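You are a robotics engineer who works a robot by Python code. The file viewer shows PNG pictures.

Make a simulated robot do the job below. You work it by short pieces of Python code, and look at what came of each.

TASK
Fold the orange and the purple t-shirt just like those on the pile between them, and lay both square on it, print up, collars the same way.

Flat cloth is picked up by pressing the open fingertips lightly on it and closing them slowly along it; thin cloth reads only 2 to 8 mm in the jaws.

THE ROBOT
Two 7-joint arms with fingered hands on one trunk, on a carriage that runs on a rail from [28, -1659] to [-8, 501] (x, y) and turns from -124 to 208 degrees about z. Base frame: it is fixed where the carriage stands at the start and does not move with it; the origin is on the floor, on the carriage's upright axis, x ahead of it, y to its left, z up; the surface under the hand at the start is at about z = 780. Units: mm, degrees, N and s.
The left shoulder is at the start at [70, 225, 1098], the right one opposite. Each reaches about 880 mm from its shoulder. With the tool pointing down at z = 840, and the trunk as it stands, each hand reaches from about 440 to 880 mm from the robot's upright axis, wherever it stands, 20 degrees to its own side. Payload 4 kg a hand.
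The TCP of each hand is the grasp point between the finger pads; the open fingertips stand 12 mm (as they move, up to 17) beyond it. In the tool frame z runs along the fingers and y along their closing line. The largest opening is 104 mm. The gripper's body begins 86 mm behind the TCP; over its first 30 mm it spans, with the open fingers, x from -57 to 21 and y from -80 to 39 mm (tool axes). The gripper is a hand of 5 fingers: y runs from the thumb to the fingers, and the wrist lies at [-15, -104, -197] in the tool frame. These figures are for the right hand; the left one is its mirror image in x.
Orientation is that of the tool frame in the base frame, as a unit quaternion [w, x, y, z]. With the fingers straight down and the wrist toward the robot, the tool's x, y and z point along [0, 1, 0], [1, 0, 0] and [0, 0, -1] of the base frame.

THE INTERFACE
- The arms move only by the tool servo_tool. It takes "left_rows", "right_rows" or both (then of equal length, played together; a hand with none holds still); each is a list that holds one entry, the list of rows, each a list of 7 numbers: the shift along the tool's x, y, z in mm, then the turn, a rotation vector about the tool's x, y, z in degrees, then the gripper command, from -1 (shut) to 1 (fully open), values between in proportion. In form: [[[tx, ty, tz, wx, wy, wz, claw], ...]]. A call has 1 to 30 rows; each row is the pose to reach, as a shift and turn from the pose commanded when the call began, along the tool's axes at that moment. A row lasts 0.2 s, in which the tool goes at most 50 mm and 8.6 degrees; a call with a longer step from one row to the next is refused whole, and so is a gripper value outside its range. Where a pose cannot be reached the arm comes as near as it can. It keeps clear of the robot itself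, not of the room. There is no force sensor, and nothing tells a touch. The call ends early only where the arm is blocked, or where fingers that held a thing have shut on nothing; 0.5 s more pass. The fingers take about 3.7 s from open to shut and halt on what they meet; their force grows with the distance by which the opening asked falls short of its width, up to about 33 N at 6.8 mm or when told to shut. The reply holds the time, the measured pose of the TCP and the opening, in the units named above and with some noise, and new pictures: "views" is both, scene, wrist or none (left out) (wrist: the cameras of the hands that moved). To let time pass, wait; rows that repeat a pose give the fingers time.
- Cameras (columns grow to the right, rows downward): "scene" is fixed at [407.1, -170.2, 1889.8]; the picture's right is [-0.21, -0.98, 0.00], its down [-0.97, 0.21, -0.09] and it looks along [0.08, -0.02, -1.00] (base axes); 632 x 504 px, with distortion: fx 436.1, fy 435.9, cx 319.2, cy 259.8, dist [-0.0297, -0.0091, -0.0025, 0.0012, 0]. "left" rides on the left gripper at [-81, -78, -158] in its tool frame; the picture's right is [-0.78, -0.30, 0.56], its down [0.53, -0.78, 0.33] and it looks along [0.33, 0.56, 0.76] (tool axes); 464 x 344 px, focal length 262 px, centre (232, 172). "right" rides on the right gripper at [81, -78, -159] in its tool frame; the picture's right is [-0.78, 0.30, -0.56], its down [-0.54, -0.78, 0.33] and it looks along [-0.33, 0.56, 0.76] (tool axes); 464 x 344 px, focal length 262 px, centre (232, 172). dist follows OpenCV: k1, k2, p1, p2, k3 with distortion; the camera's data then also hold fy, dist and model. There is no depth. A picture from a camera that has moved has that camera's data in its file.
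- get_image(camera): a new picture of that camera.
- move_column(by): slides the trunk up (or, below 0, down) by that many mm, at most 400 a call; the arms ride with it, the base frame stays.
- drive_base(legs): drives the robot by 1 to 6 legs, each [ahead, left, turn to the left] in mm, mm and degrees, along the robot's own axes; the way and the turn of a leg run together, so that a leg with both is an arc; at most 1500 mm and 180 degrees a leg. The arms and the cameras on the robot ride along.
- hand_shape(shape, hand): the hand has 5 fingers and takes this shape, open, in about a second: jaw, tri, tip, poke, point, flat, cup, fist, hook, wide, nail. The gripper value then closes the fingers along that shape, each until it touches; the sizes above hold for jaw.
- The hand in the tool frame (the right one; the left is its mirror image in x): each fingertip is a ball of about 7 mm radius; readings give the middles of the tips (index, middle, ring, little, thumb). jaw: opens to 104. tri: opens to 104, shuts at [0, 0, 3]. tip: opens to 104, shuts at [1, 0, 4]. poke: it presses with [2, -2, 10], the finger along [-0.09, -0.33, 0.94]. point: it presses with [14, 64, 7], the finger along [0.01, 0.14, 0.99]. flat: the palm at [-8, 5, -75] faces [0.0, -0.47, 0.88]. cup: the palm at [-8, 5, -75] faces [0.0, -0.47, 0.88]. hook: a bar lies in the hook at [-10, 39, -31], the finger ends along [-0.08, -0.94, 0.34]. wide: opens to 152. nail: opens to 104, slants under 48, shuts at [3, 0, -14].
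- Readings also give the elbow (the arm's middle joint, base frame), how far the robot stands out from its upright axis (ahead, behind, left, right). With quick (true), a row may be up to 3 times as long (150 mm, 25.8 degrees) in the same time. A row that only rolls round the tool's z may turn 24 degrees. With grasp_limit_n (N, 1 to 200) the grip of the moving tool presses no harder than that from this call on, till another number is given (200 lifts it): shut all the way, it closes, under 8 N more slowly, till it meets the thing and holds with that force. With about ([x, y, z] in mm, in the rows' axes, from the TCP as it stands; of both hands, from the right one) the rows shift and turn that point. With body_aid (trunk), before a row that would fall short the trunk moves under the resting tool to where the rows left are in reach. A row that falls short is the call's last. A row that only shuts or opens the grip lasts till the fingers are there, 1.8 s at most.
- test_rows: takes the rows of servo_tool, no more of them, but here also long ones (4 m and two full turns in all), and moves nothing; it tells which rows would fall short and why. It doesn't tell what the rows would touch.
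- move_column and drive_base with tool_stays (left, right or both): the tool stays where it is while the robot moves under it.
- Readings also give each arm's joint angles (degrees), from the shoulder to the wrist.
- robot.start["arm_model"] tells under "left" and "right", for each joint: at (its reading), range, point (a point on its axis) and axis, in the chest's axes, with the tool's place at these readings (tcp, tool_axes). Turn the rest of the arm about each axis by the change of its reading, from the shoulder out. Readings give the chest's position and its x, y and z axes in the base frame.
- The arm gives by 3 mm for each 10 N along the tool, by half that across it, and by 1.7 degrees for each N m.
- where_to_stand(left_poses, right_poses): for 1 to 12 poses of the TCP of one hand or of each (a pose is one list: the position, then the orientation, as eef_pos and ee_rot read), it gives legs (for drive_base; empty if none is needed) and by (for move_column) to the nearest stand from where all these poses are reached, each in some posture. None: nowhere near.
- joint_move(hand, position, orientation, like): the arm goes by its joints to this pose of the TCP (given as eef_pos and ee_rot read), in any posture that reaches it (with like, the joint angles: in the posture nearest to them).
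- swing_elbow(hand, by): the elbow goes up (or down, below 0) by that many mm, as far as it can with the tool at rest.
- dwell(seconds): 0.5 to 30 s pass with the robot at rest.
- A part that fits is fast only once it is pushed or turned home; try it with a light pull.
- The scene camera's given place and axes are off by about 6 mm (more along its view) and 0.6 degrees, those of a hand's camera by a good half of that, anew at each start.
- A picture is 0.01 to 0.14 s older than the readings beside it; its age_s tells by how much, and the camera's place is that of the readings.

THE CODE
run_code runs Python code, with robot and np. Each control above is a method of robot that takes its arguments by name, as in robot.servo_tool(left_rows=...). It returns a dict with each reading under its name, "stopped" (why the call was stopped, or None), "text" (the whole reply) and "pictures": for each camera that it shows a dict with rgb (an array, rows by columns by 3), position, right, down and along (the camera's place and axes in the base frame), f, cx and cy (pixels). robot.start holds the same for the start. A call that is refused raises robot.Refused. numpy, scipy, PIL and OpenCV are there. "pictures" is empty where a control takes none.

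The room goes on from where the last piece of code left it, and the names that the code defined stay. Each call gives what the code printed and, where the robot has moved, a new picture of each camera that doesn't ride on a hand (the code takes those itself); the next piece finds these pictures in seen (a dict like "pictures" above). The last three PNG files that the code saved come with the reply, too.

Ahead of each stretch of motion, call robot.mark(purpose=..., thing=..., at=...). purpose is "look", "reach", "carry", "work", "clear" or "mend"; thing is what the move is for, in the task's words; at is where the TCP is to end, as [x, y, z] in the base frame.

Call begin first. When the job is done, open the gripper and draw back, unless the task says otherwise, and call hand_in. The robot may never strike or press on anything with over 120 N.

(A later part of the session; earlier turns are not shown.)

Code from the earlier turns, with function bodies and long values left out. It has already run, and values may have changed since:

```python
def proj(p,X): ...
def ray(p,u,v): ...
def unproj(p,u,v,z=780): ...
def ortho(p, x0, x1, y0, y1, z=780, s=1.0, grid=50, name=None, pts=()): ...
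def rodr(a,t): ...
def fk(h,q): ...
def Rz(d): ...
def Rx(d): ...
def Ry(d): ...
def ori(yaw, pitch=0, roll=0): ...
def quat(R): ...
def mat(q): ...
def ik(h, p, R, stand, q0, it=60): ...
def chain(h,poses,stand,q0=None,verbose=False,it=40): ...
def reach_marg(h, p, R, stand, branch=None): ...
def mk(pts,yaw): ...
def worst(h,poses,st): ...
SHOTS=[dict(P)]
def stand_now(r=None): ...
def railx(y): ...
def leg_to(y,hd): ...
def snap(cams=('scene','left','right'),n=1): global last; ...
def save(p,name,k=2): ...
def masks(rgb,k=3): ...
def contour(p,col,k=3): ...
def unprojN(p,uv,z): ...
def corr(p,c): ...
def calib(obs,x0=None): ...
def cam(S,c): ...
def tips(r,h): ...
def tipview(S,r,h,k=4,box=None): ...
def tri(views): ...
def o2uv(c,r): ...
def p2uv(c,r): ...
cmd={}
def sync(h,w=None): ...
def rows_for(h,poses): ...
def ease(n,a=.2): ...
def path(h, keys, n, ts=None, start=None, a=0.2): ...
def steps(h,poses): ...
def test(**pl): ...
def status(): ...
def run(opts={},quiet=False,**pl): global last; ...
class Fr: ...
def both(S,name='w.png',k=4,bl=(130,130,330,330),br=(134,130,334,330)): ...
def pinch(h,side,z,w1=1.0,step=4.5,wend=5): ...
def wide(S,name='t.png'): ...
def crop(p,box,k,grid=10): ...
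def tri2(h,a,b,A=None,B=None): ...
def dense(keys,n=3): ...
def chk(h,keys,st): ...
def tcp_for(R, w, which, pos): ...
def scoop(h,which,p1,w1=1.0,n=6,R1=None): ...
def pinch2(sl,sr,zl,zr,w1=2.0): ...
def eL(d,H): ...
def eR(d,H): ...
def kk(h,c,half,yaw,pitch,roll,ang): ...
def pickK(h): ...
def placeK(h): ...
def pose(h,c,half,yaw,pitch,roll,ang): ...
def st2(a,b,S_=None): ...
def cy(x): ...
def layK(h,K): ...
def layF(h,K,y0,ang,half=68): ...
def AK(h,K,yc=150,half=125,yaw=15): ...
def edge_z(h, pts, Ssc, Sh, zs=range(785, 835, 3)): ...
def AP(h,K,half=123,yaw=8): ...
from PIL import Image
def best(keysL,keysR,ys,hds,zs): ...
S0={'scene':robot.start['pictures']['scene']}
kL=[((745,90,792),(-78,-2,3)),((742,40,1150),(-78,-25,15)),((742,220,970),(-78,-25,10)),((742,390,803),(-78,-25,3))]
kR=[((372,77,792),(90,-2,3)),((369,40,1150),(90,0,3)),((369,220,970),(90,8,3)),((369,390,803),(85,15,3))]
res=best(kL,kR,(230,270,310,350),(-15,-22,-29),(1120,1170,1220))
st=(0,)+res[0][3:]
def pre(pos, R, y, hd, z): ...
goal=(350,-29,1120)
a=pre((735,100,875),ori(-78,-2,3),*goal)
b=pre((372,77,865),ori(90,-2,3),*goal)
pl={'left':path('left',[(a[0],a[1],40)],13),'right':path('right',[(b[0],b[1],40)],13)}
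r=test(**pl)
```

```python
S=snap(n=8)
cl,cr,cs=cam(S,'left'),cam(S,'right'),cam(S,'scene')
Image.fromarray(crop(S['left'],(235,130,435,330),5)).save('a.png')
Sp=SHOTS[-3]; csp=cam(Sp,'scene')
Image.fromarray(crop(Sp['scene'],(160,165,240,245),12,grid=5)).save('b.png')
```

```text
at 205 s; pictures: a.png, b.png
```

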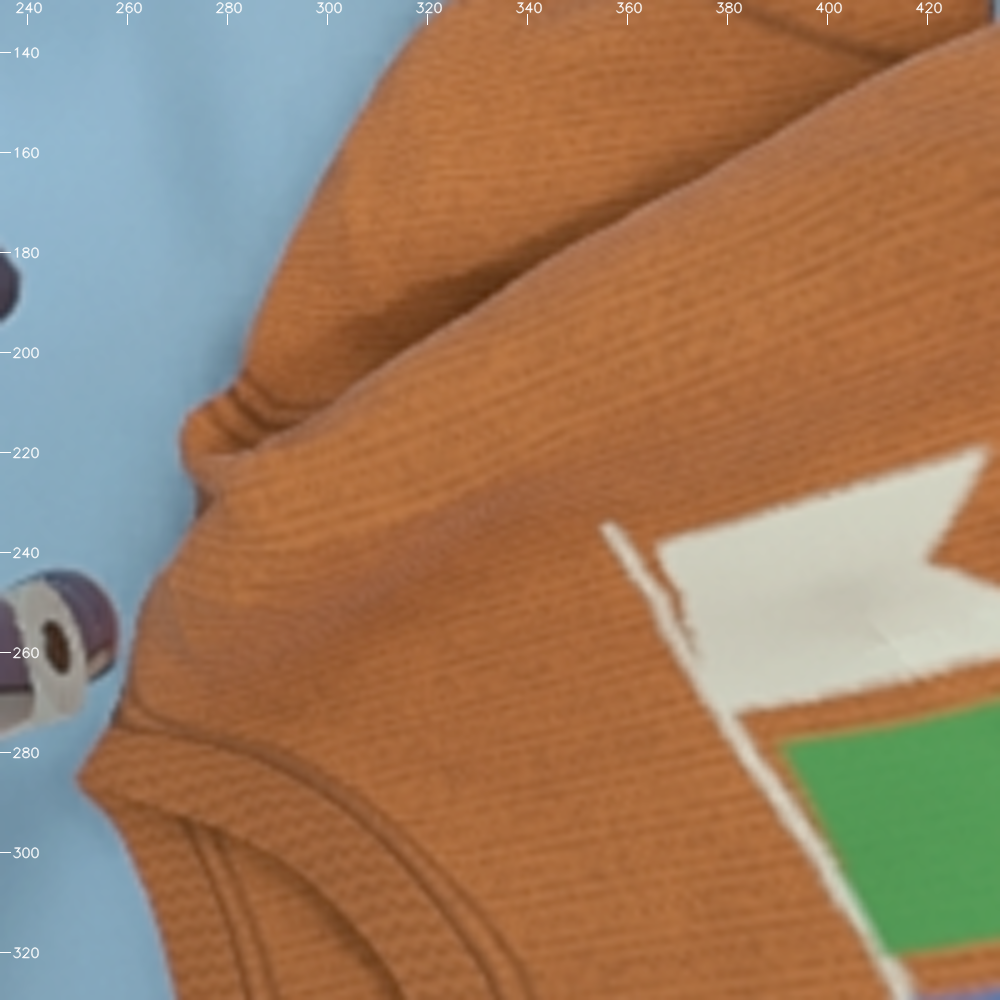

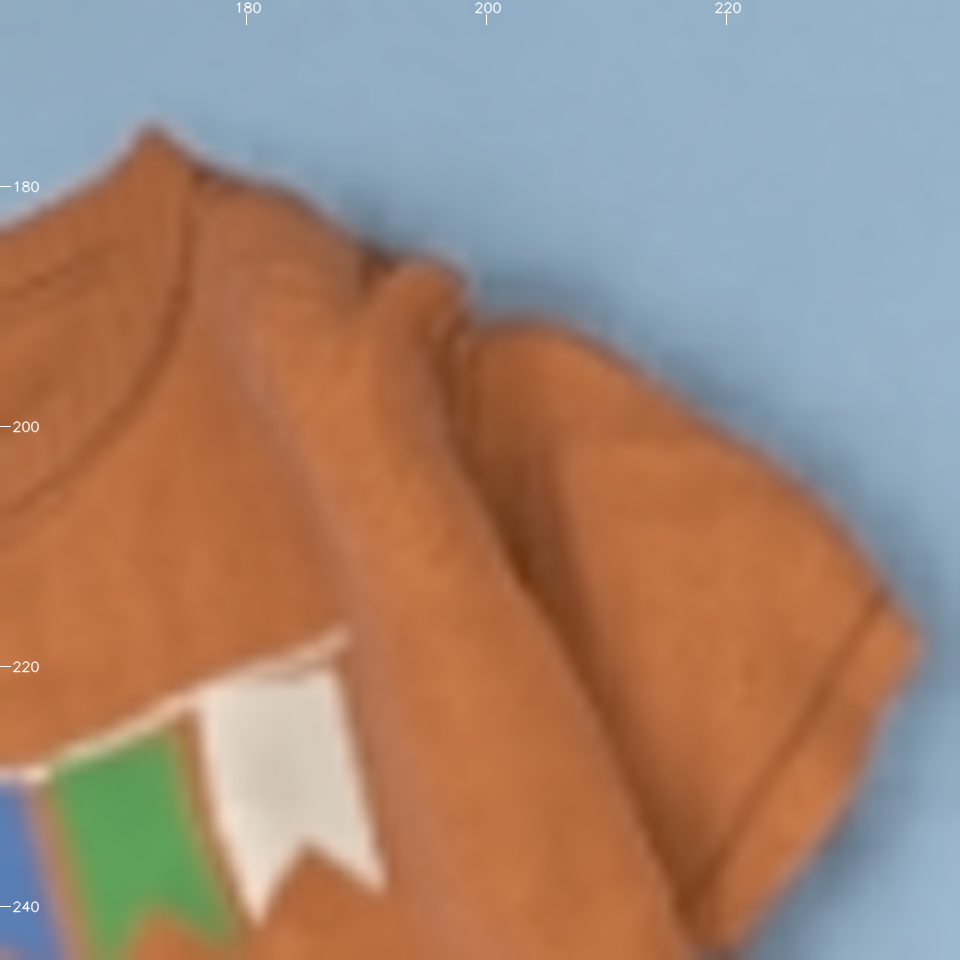

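```python
for nm,a,b in [('collar tip',(250,285),(172,175)),('collar base',(259,272),(175.5,179.5)),('string end',(356,235),(188,217.5)),('bump',(271,216),(196,186.5)),('seam',(283,206),(199,191.5)),('notch',(275,230),(190.5,186.5)),('hump',(265,246),(183,180.5))]:
    p=tri([(cl,a),(csp,b)]); print(nm,np.round(p,1),np.round(np.linalg.norm(proj(cl,p)[0]-a),1),np.round(np.linalg.norm(proj(csp,p)[0]-b),1))
for a in [(290,255),(290,240),(290,228),(290,217),(310,205),(340,185)]:
    print(a,[np.round(unproj(cl,a[0],a[1],z)[:2]).tolist() for z in (785,795,805,815)])
print('hem corner',unproj(cr,164,308,784),unproj(cr,246,85,784), unproj(cr,176,215,784))
```

```text
collar tip [786.7 126.8 778.8] 0.3 0.1
collar base [770.  117.7 785.8] 1.2 0.5
string end [667.5 106.  784.8] 0.3 0.1
bump [738.7  68.3 794.8] 0.3 0.2
seam [723.4  62.9 795.8] 1.0 0.4
notch [741.5  82.4 790.1] 2.0 0.9
hump [758.   96.5 791.7] 4.4 1.9
(290, 255) [[731.0, 108.0], [727.0, 111.0], [722.0, 113.0], [718.0, 115.0]]
(290, 240) [[728.0, 95.0], [724.0, 97.0], [719.0, 100.0], [715.0, 102.0]]
(290, 228) [[725.0, 83.0], [721.0, 86.0], [717.0, 89.0], [712.0, 92.0]]
(290, 217) [[722.0, 72.0], [718.0, 76.0], [714.0, 79.0], [710.0, 83.0]]
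(310, 205) [[699.0, 67.0], [696.0, 71.0], [692.0, 75.0], [689.0, 78.0]]
(340, 185) [[666.0, 58.0], [664.0, 62.0], [662.0, 66.0], [660.0, 70.0]]
hem corner [371.18564556   7.28150736 784.        ] [365.18322931 322.24029594 784.        ] [348.04022244  85.59449721 784.        ]
at 205 s; pictures: none, as the robot has not moved
```

```python
RL=ori(-86,-2,3); RR=ori(92,-2.5,3)
pL=np.array([727,96.5,791.5]); pR=np.array([368,79,791.3])
pl={'left':path('left',[(pL+[0,0,25],RL,32),(pL,RL,32)],7),'right':path('right',[(pR+[0,0,25],RR,40),(pR,RR,40)],7)}
r=test(**pl)
if 'short' not in r['text']:
    robot.mark(purpose='reach',thing='orange t-shirt',at=[727,96.5,791.5])
    run(**pl)
    S=snap(n=2); wide(S)
```

```text
left steps (np.float64(17.1), np.float64(1.6))
right steps (np.float64(14.0), np.float64(0.7))
every row is in reach
left fingertips at the last pose, as now bent (base frame): [[723.0, 69.0, 788.0], [740.0, 70.0, 788.0], [756.0, 71.0, 792.0], [771.0, 70.0, 806.0], [725.0, 125.0, 787.0]]
right fingertips at the last pose, as now bent (base frame): [[361.0, 106.0, 788.0], [378.0, 106.0, 787.0], [395.0, 107.0, 790.0], [411.0, 110.0, 802.0], [369.0, 51.0, 786.0]]
left [726.3, 95.8, 793.7] err [-0.7 -0.7  2.2] [-0.1  0.1  0.1] w 31.0 q [75.5, 15.4, -79.9, 29.7, 107.5, -52.5, -55.6]
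right [368.3, 78.3, 794.0] err [ 0.3 -0.7  2.7] [-0.4 -0.2 -0.3] w 42.0 q [81.0, 31.9, -100.3, 89.9, 122.3, -62.8, -75.7]
t 206.6 stopped None chest [-7.1, 346.6, 1121.0]
at 207 s; pictures: scene, t.png
```

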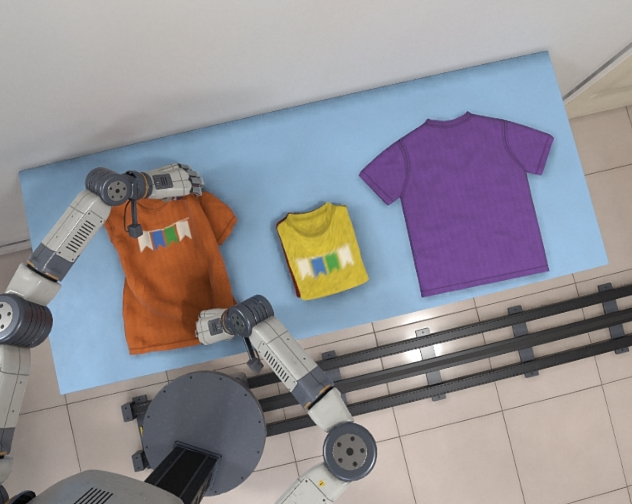

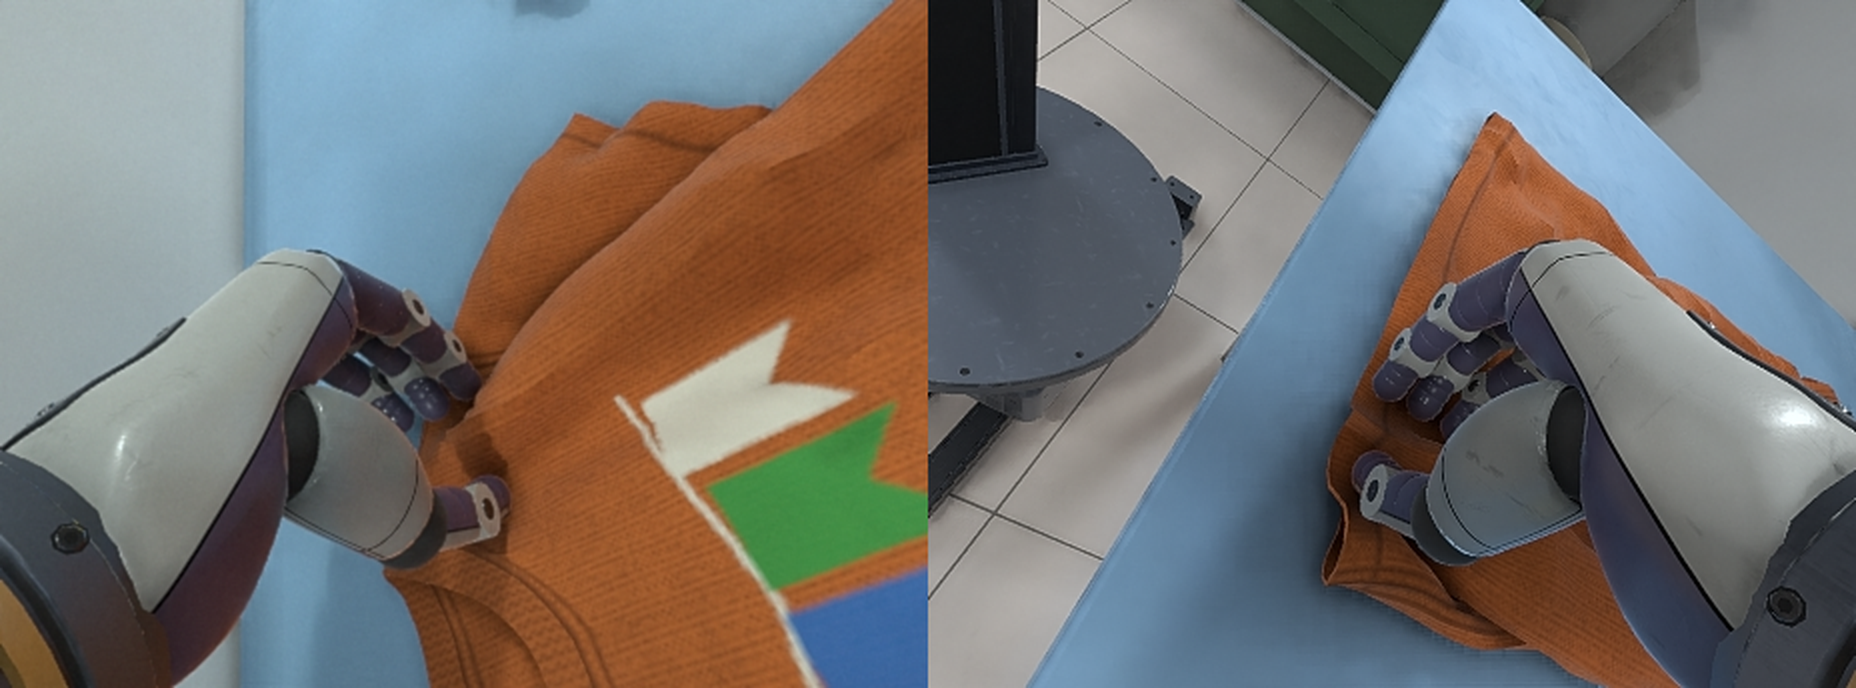

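```python
robot.mark(purpose='work',thing='orange t-shirt',at=[727,96.5,850])
run(**pinch2(0,0,791.5,791.3,1.0))
pl={'left':path('left',[(cmd['left'][0]+[3,0,62],ori(-84,-5,4),None)],4),'right':path('right',[(cmd['right'][0]+[-3,0,62],None,None)],4)}
run(**pl)
S=snap(n=3); wide(S)
```

```text
left [726.3, 96.3, 793.4] err [-0.7 -0.2  1.9] [-0.1  0.1  0.1] w 7.3 q [75.5, 15.5, -79.9, 30.0, 107.5, -52.6, -55.5]
right [367.7, 78.9, 792.2] err [-0.3 -0.1  0.9] [-0.  -0.2 -0.2] w 13.2 q [80.7, 31.9, -100.2, 89.8, 122.6, -62.8, -76.0]
t 210.4 stopped None chest [-6.9, 346.5, 1120.8]
left [729.7, 96.3, 853.3] err [-0.3 -0.2 -0.2] [-0.   0.1 -0.2] w 5.1 q [80.3, 22.4, -82.6, 42.7, 106.9, -50.7, -45.8]
right [365.2, 78.4, 852.6] err [ 0.2 -0.6 -0.7] [-0.  -0.1 -0.3] w 10.6 q [86.9, 33.9, -98.3, 94.0, 125.5, -66.2, -71.4]
t 212.0 stopped None chest [-5.8, 345.9, 1119.0]
at 212 s; pictures: scene, t.png
```

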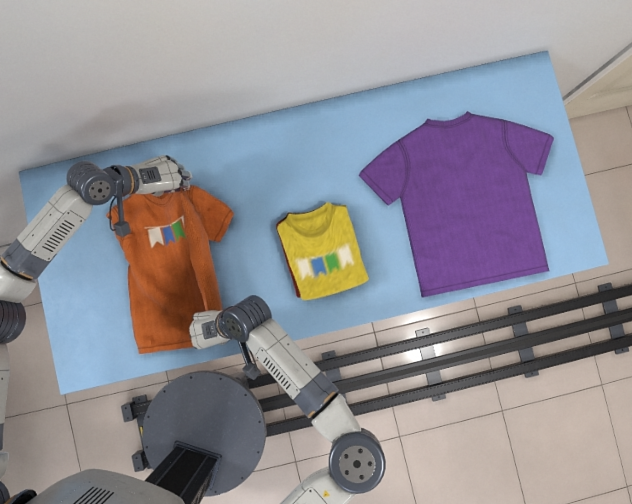

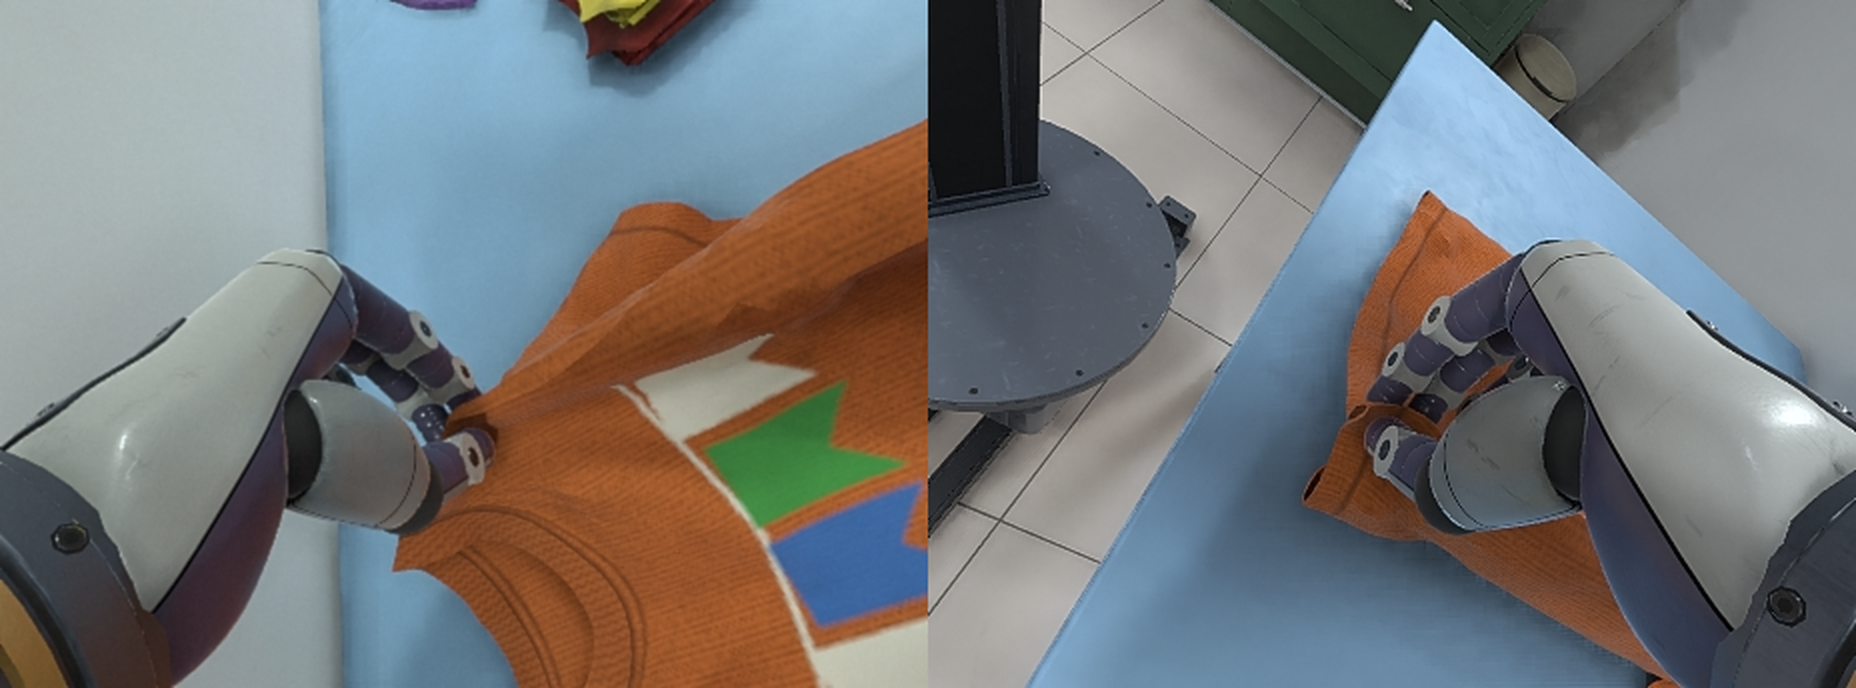

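```python
pl={'left':path('left',[((735,80,1000),ori(-82,-14,8),None),((737,45,1152),ori(-80,-25,12),None)],11),
    'right':path('right',[((365,75,1000),ori(91,0,3),None),((365,45,1150),ori(90,0,3),None)],11)}
r=test(**pl)
if 'short' not in r['text']:
    robot.mark(purpose='work',thing='orange t-shirt',at=[737,45,1152])
    run(**pl)
    S=snap(n=3); wide(S)
    Image.fromarray(crop(S['scene'],(30,100,330,380),3.5,grid=20)).save('a.png')
```

```text
left steps (np.float64(32.7), np.float64(2.5))
right steps (np.float64(32.8), np.float64(0.6))
every row is in reach
left fingertips at the last pose, as now bent (base frame): [[736.0, 33.0, 1151.0], [750.0, 38.0, 1155.0], [764.0, 48.0, 1157.0], [776.0, 55.0, 1173.0], [736.0, 48.0, 1148.0]]
right fingertips at the last pose, as now bent (base frame): [[359.0, 58.0, 1146.0], [376.0, 56.0, 1146.0], [393.0, 53.0, 1148.0], [409.0, 55.0, 1159.0], [365.0, 43.0, 1149.0]]
left [737.7, 44.7, 1151.6] err [ 0.7 -0.3 -0.4] [ 0.1  0.1 -0. ] w 5.3 q [100.8, 23.6, -78.0, 49.9, 102.9, -47.6, -29.0]
right [366.0, 44.5, 1149.5] err [ 1.  -0.5 -0.5] [ 0.2  0.1 -0. ] w 9.5 q [112.6, 31.4, -85.6, 80.1, 142.1, -94.1, -58.8]
t 215.2 stopped None chest [-5.7, 346.0, 1119.7]
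at 217 s; pictures: scene, t.png, a.png
```

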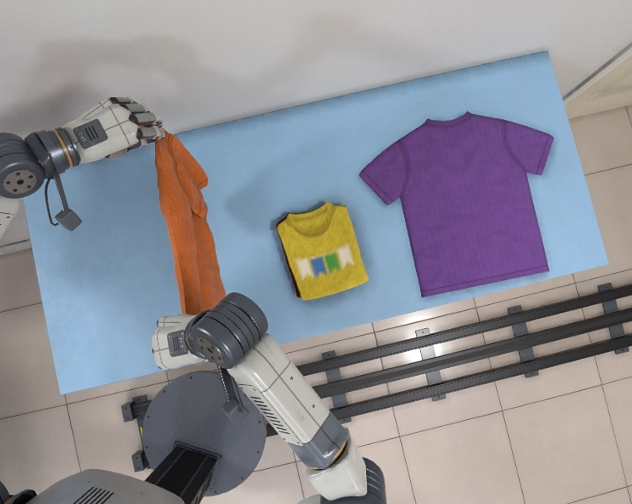

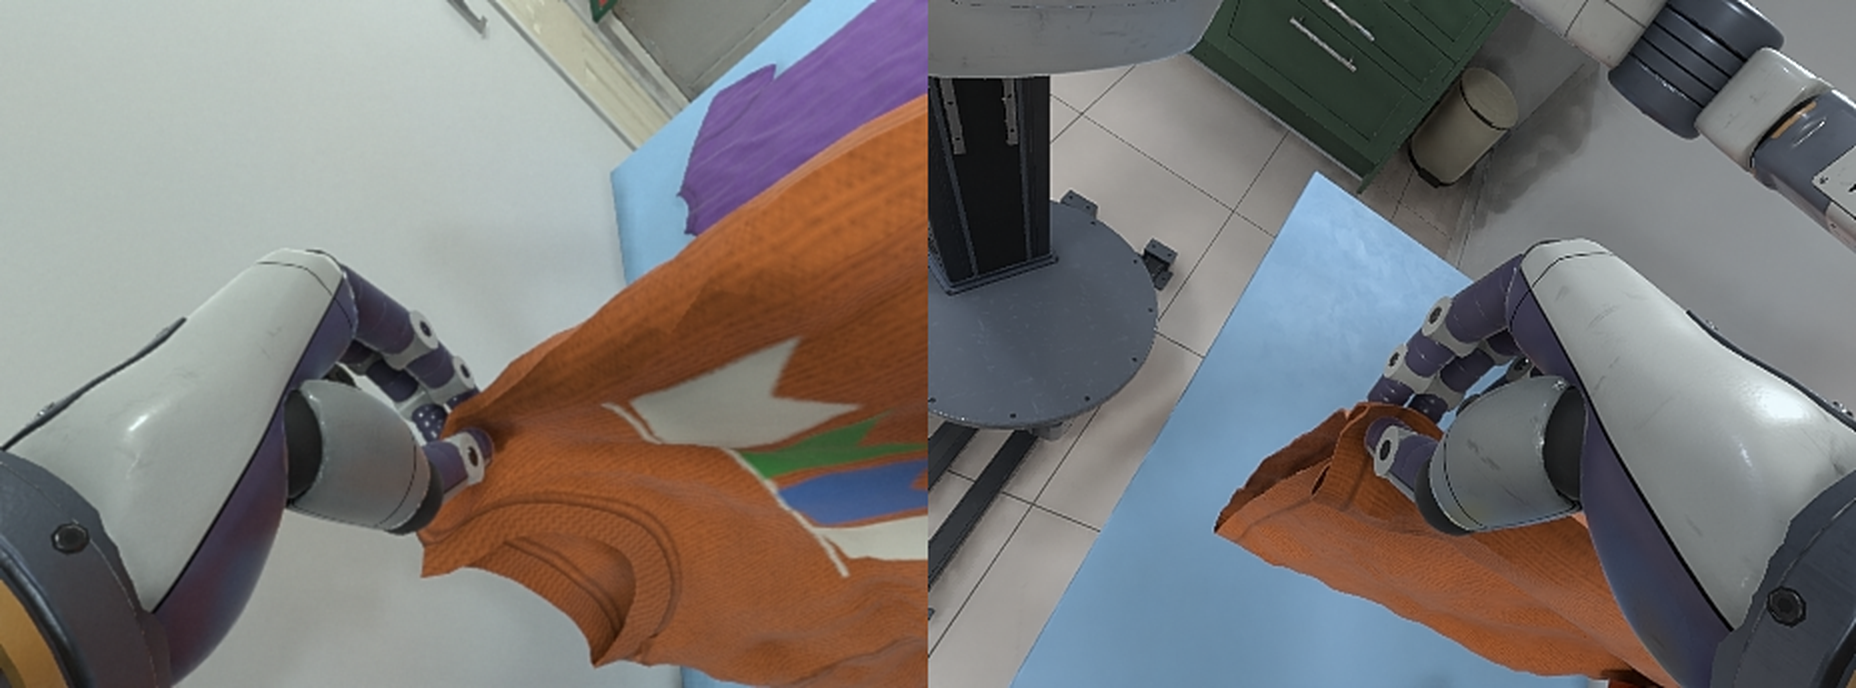

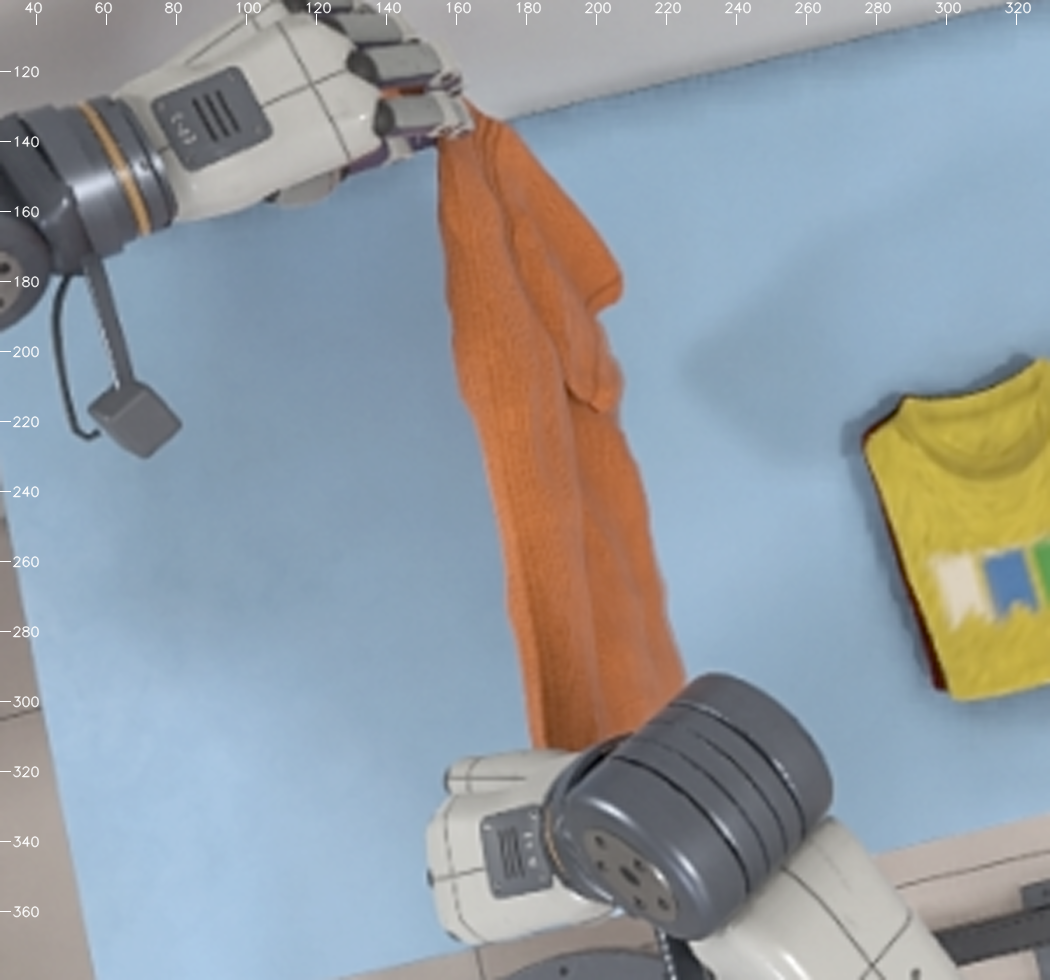

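```python
def LE(K):
    # K: (y,z,pitchL,rollL,pitchR,yawR)
    return ([((738,y,z+2),ori(-80,pl_,rl),None) for y,z,pl_,rl,pr,yr in K],[((364,y,z),ori(yr,pr,3),None) for y,z,pl_,rl,pr,yr in K])
a,b=LE([(85,1112,-25,12,2,90),(170,1035,-25,10,5,90),(262,950,-25,8,9,89)])
pl={'left':path('left',a,12),'right':path('right',b,12)}
r=test(**pl)
if 'short' not in r['text']:
    robot.mark(purpose='work',thing='orange t-shirt',at=[738,262,952])
    run(**pl)
    S=snap(n=3); wide(S)
    o=ortho(cam(S,'scene'),300,900,-40,460,z=785,s=1.8,name='o.png')
```

```text
left steps (np.float64(29.4), np.float64(0.5))
right steps (np.float64(29.3), np.float64(1.0))
every row is in reach
left fingertips at the last pose, as now bent (base frame): [[736.0, 250.0, 951.0], [751.0, 255.0, 954.0], [765.0, 264.0, 956.0], [778.0, 271.0, 970.0], [737.0, 266.0, 948.0]]
right fingertips at the last pose, as now bent (base frame): [[358.0, 274.0, 943.0], [375.0, 272.0, 944.0], [391.0, 268.0, 947.0], [408.0, 271.0, 957.0], [363.0, 260.0, 950.0]]
left [738.6, 261.3, 951.7] err [ 0.6 -0.7 -0.3] [-0.2  0.  -0.2] w 5.3 q [74.1, 58.7, -71.7, 78.7, 118.2, -38.7, -50.8]
right [364.6, 261.0, 949.1] err [ 0.6 -1.  -0.9] [-0.2  0.1 -0.1] w 9.5 q [105.6, 8.9, -99.7, 100.6, 122.3, -58.1, -34.6]
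t 219.4 stopped None chest [-5.9, 345.8, 1120.3]
at 220 s; pictures: scene, t.png, o.png
```

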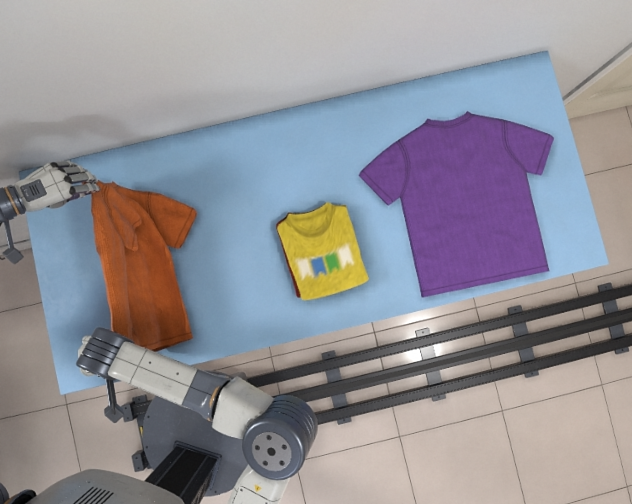

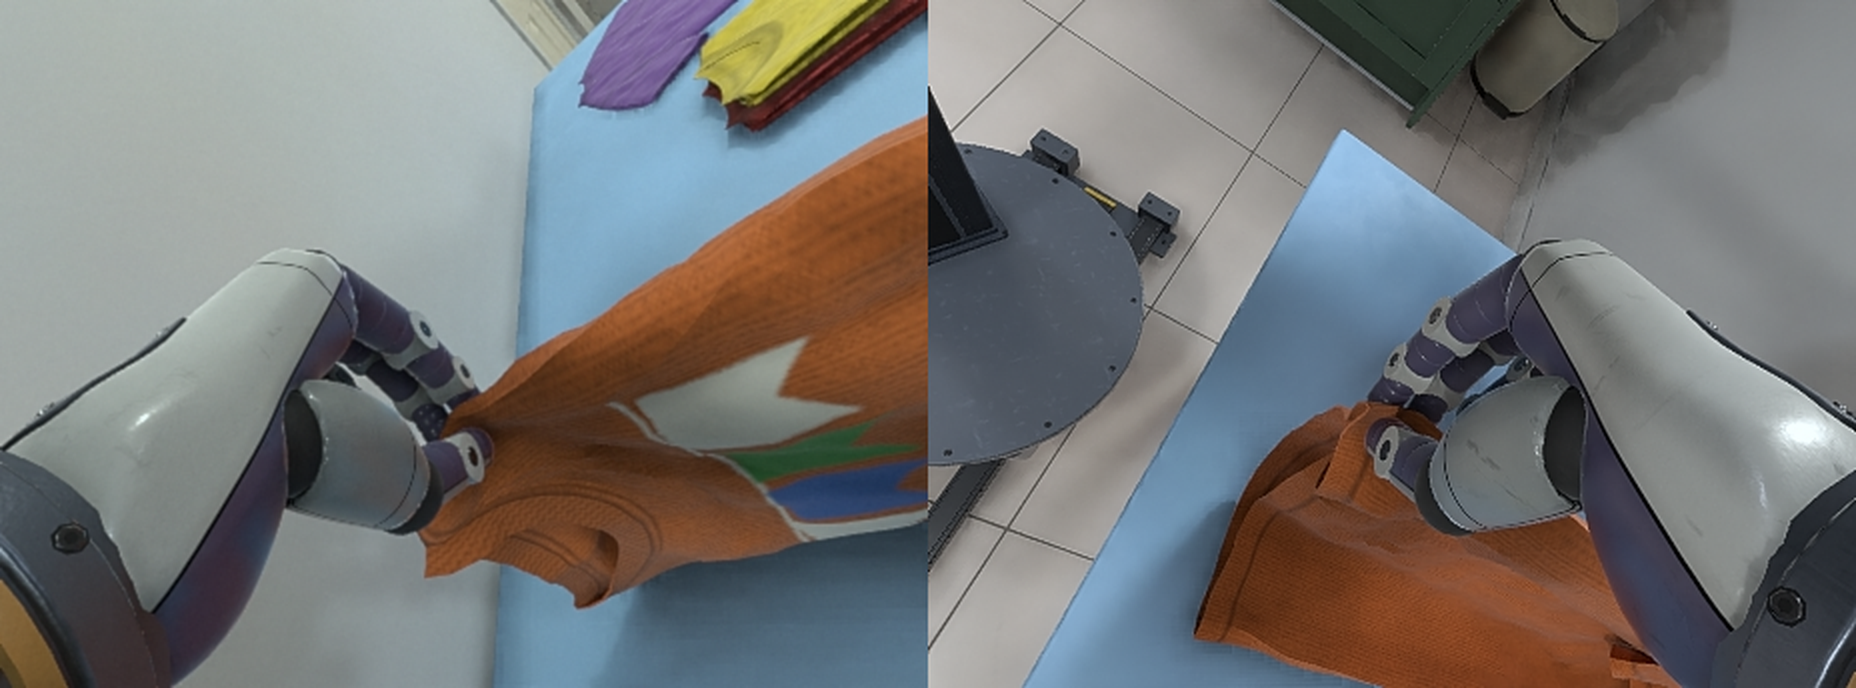

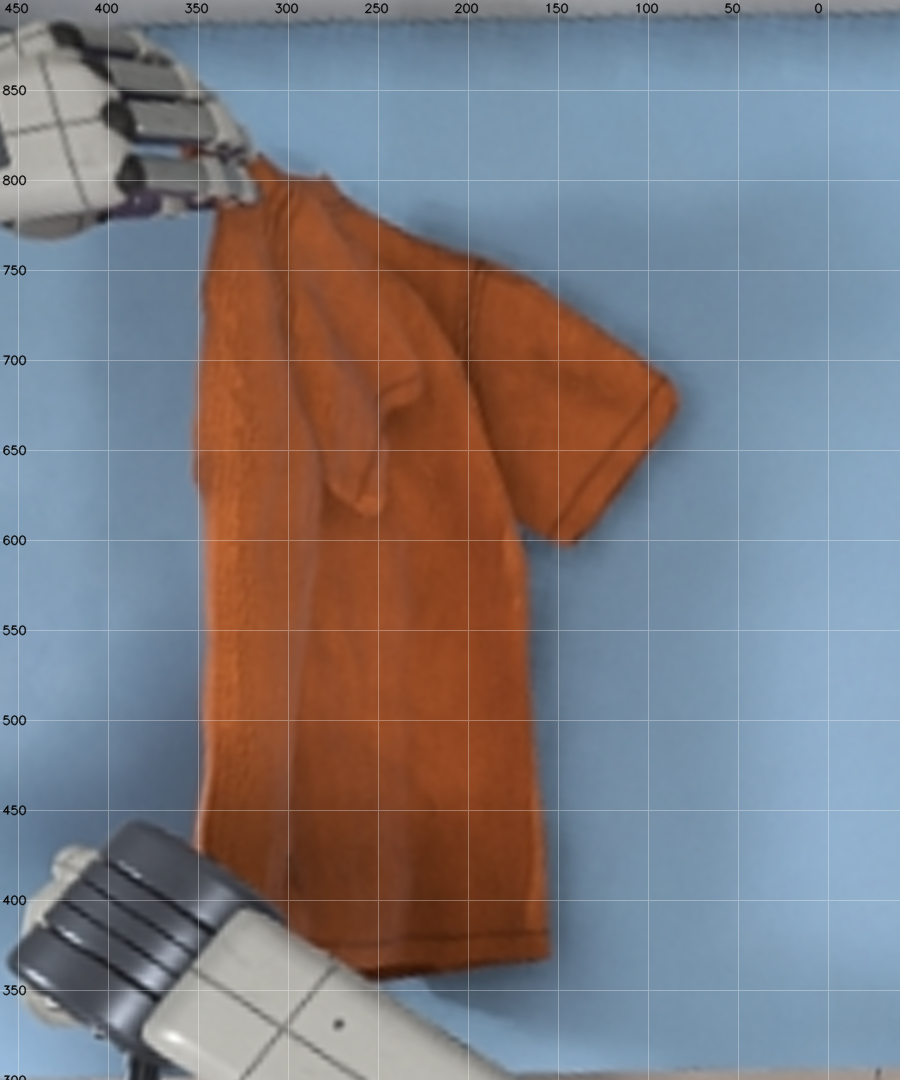

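```python
a,b=LE([(345,880,-25,6,12,87),(400,828,-25,4,15,85),(418,803,-25,3,17,84)])
pl={'left':path('left',a,10),'right':path('right',b,10)}
r=test(**pl)
if 'short' not in r['text']:
    robot.mark(purpose='work',thing='orange t-shirt',at=[738,418,805])
    run(**pl)
    S=snap(n=3); wide(S)
    o=ortho(cam(S,'scene'),300,900,20,520,z=785,s=1.8,name='o.png')
else: print(r['text'])
```

```text
left steps (np.float64(25.5), np.float64(0.7))
right steps (np.float64(26.0), np.float64(1.5))
every row is in reach
left fingertips at the last pose, as now bent (base frame): [[735.0, 406.0, 805.0], [751.0, 411.0, 806.0], [765.0, 419.0, 807.0], [780.0, 426.0, 820.0], [736.0, 422.0, 801.0]]
right fingertips at the last pose, as now bent (base frame): [[359.0, 428.0, 795.0], [376.0, 426.0, 795.0], [391.0, 421.0, 799.0], [409.0, 424.0, 809.0], [363.0, 416.0, 803.0]]
left [738.2, 417.7, 805.0] err [ 0.2 -0.3  0. ] [-0.1  0.2  0.2] w 5.3 q [49.3, 65.3, -60.9, 63.8, 145.2, -49.9, -88.9]
right [364.2, 417.7, 802.3] err [ 0.2 -0.3 -0.7] [-0.1  0.2  0. ] w 9.2 q [75.9, -18.2, -95.9, 83.1, 83.7, -68.0, -11.2]
t 222.7 stopped None chest [-5.9, 345.9, 1120.4]
at 223 s; pictures: scene, t.png, o.png
```

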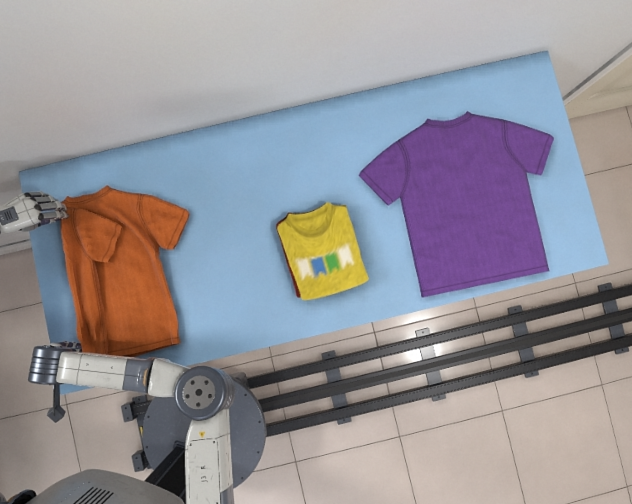

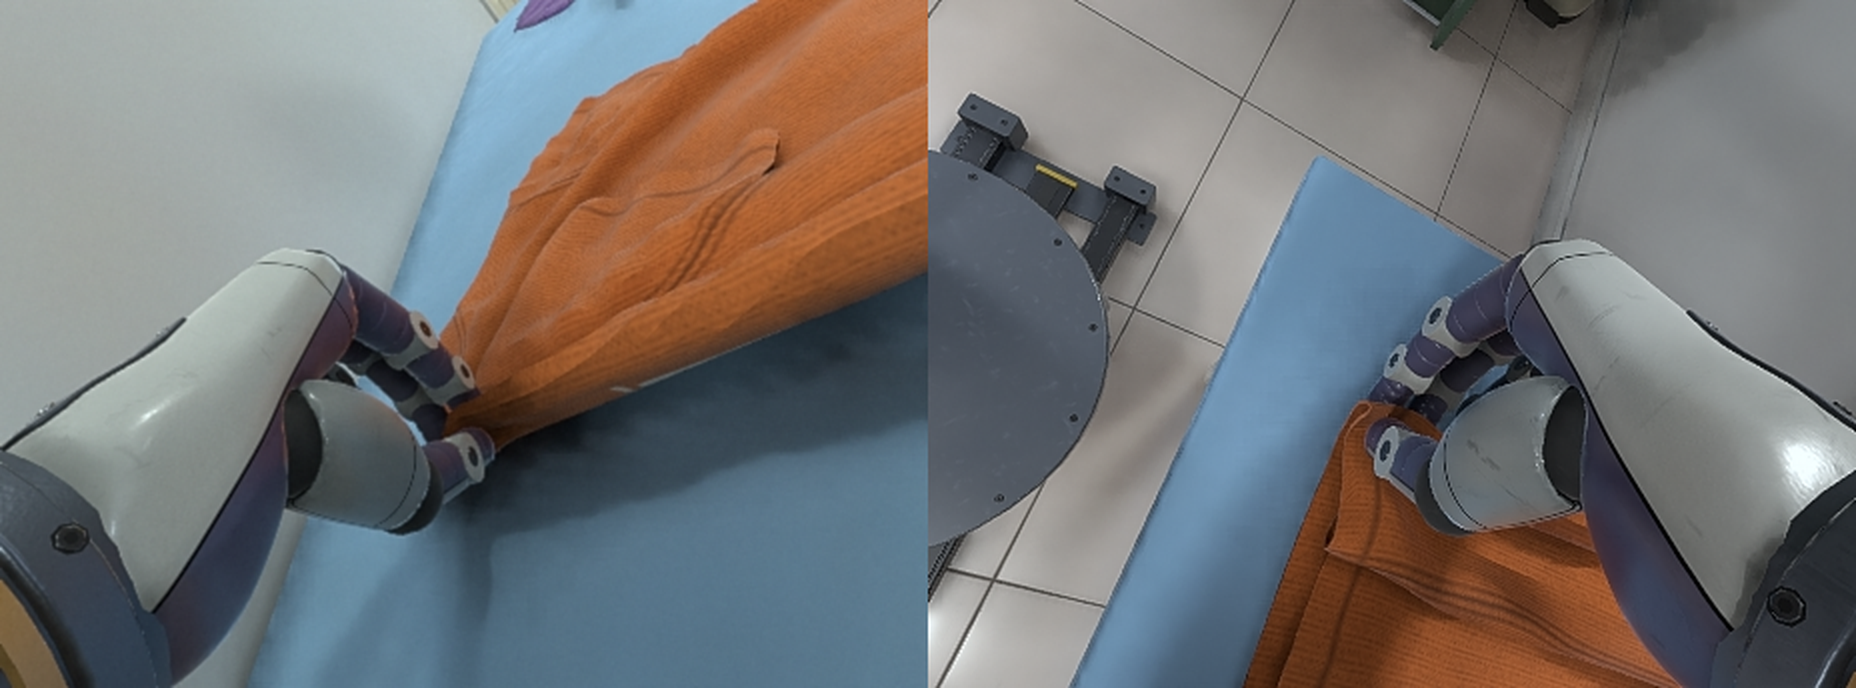

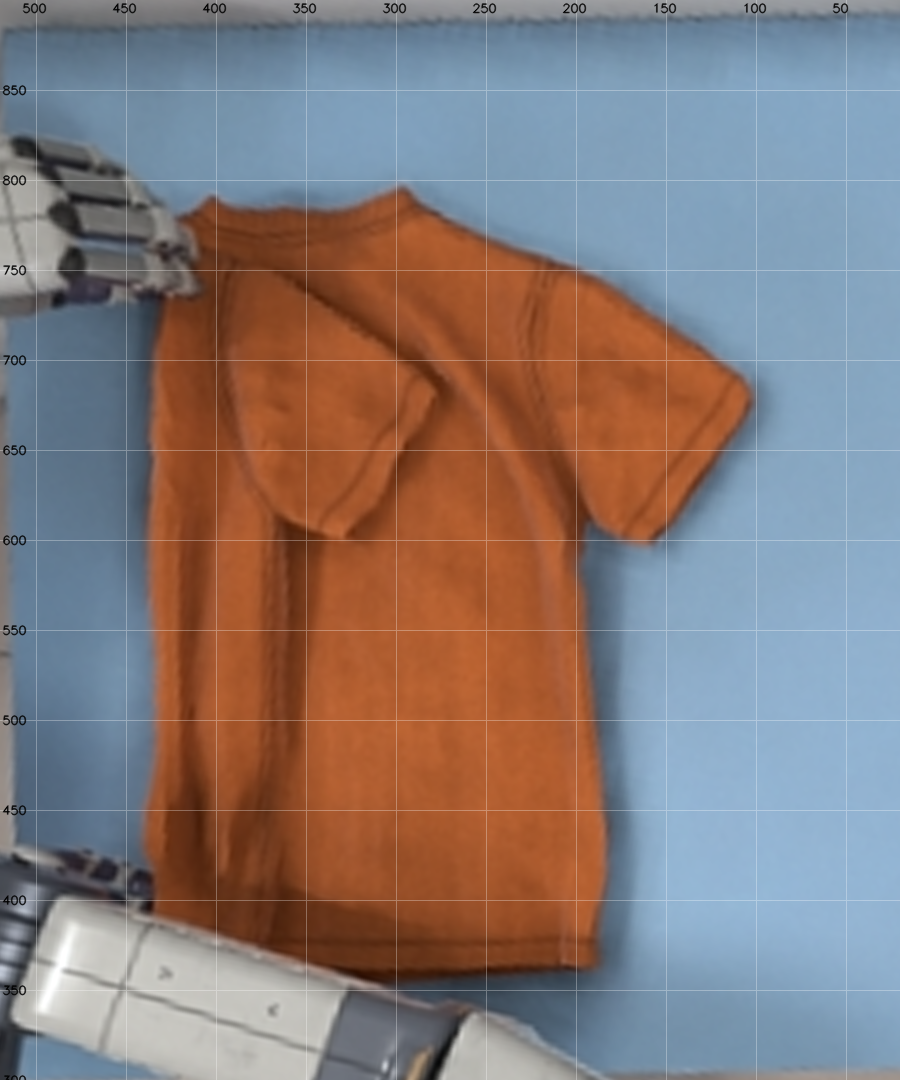

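```python
robot.mark(purpose='clear',thing='orange t-shirt',at=[730,400,880])
p,R,w=cmd['left']; a=[(p+[0,9,2],R,20),(p+[0,14,18],R,32),(p+[-6,0,70],ori(-82,-12,4),36)]
p,R,w=cmd['right']; b=[(p+[0,8,4],R,22),(p+[0,13,22],R,34),(p+[0,0,72],ori(84,10,3),36)]
pl={'left':path('left',a,7),'right':path('right',b,7)}
r=test(**pl)
if 'short' not in r['text']:
    run(**pl)
    S=snap(n=4); wide(S)
    o=ortho(cam(S,'scene'),300,900,20,520,z=785,s=1.8,name='o.png')
```

```text
left steps (np.float64(19.1), np.float64(2.8))
right steps (np.float64(16.7), np.float64(1.6))
every row is in reach
left fingertips at the last pose, as now bent (base frame): [[729.0, 407.0, 872.0], [745.0, 410.0, 874.0], [759.0, 418.0, 876.0], [774.0, 421.0, 890.0], [731.0, 422.0, 872.0]]
right fingertips at the last pose, as now bent (base frame): [[359.0, 429.0, 868.0], [376.0, 427.0, 869.0], [392.0, 421.0, 871.0], [409.0, 423.0, 882.0], [363.0, 415.0, 875.0]]
left [732.5, 417.6, 874.4] err [ 0.5 -0.4 -0.6] [0.1 0.1 0.2] w 35.2 q [65.3, 68.6, -67.7, 72.8, 122.7, -55.4, -65.0]
right [363.9, 417.4, 873.8] err [-0.1 -0.6 -1.2] [0.1 0.  0. ] w 33.0 q [77.9, -13.9, -86.5, 89.8, 86.0, -70.2, -10.6]
t 224.5 stopped None chest [-5.9, 346.2, 1120.9]
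at 225 s; pictures: scene, t.png, o.png
```

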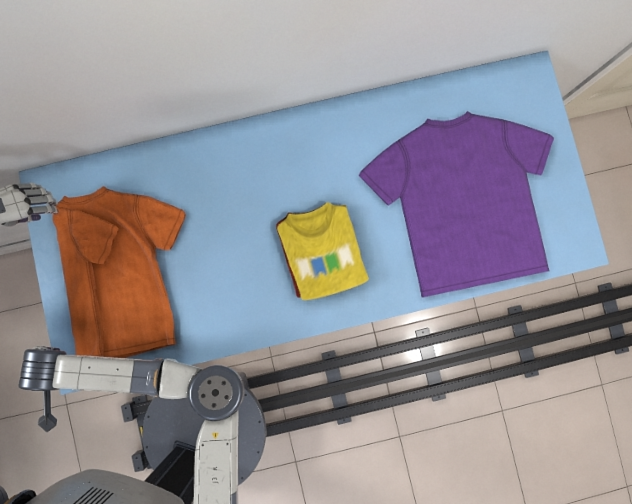

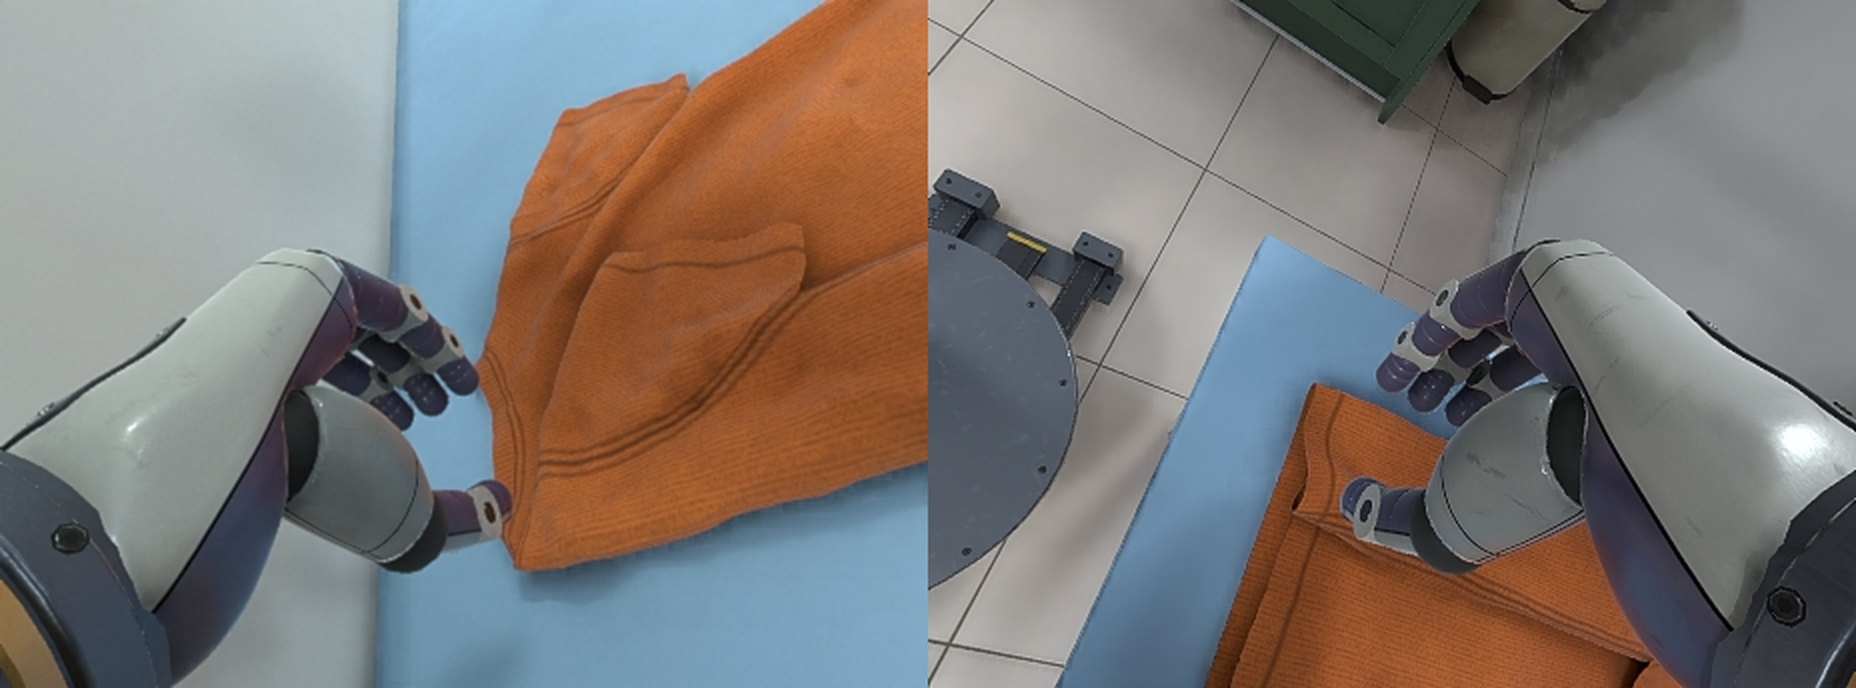

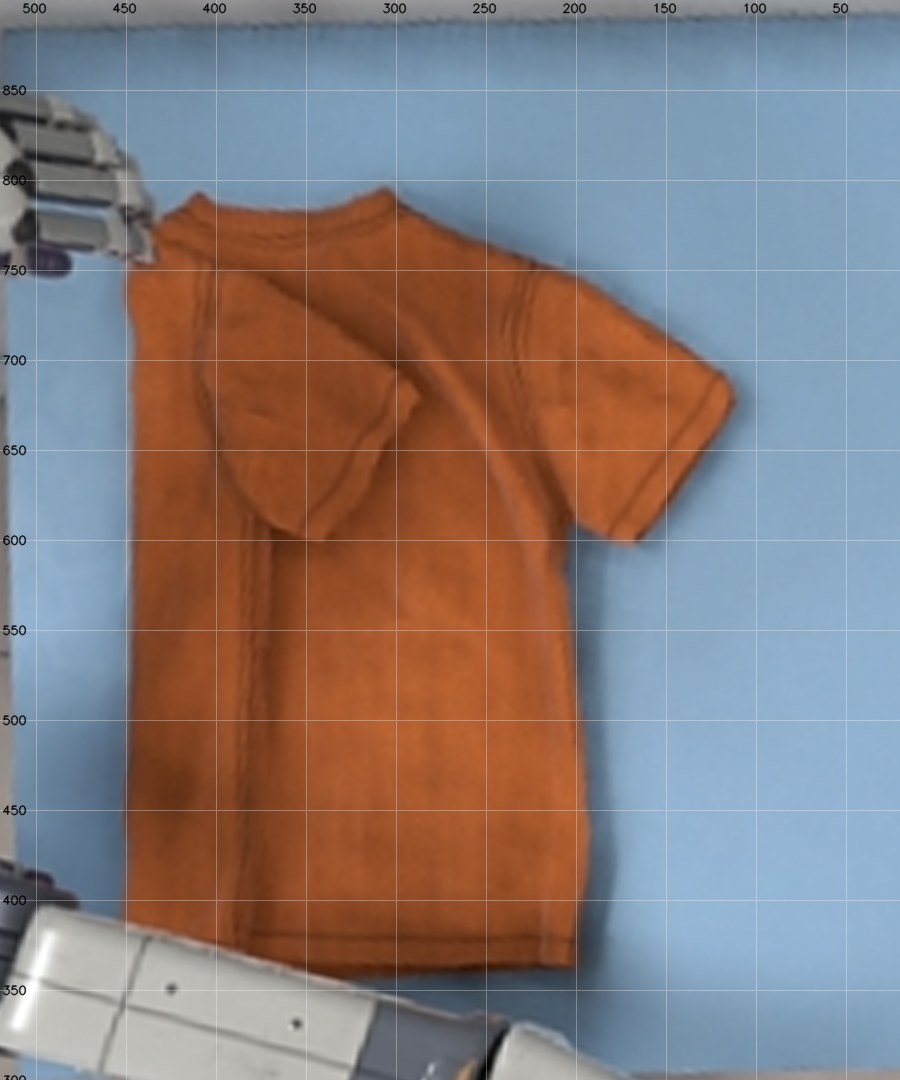

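```python
pl={'left':path('left',[((700,280,885),ori(-81,-5,3),32),((678,128,835),ori(-80,0,3),28)],10),
    'right':path('right',[((370,310,880),ori(84,3,3),32),((378,213,835),ori(84,-1,3),28)],10)}
r=test(**pl)
if 'short' not in r['text']:
    robot.mark(purpose='reach',thing='orange t-shirt',at=[678,128,835])
    run(**pl)
    S=snap(n=4); wide(S)
    cl,cr,cs=cam(S,'left'),cam(S,'right'),cam(S,'scene')
    a=ortho(cl,600,760,60,220,z=785,s=4.5,grid=20,name='a.png'); b=ortho(cr,330,450,160,320,z=786,s=5,grid=20,name='b.png')
```

```text
left steps (np.float64(37.3), np.float64(1.7))
right steps (np.float64(27.1), np.float64(1.6))
every row is in reach
left fingertips at the last pose, as now bent (base frame): [[677.0, 102.0, 830.0], [693.0, 105.0, 831.0], [709.0, 108.0, 835.0], [724.0, 109.0, 849.0], [674.0, 152.0, 831.0]]
right fingertips at the last pose, as now bent (base frame): [[374.0, 237.0, 831.0], [391.0, 236.0, 830.0], [409.0, 234.0, 833.0], [423.0, 235.0, 844.0], [375.0, 187.0, 831.0]]
left [677.7, 128.1, 834.7] err [-0.3  0.1 -0.3] [0.1 0.2 0.1] w 27.5 q [77.7, 32.1, -83.1, 65.6, 90.9, -50.2, -22.2]
right [377.8, 212.4, 833.7] err [-0.2 -0.6 -1.3] [-0.2  0.   0. ] w 27.7 q [70.4, 20.2, -82.1, 99.6, 97.8, -65.3, -39.9]
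t 227.1 stopped None chest [-5.8, 346.1, 1119.5]
at 227 s; pictures: scene, t.png, a.png, b.png
```

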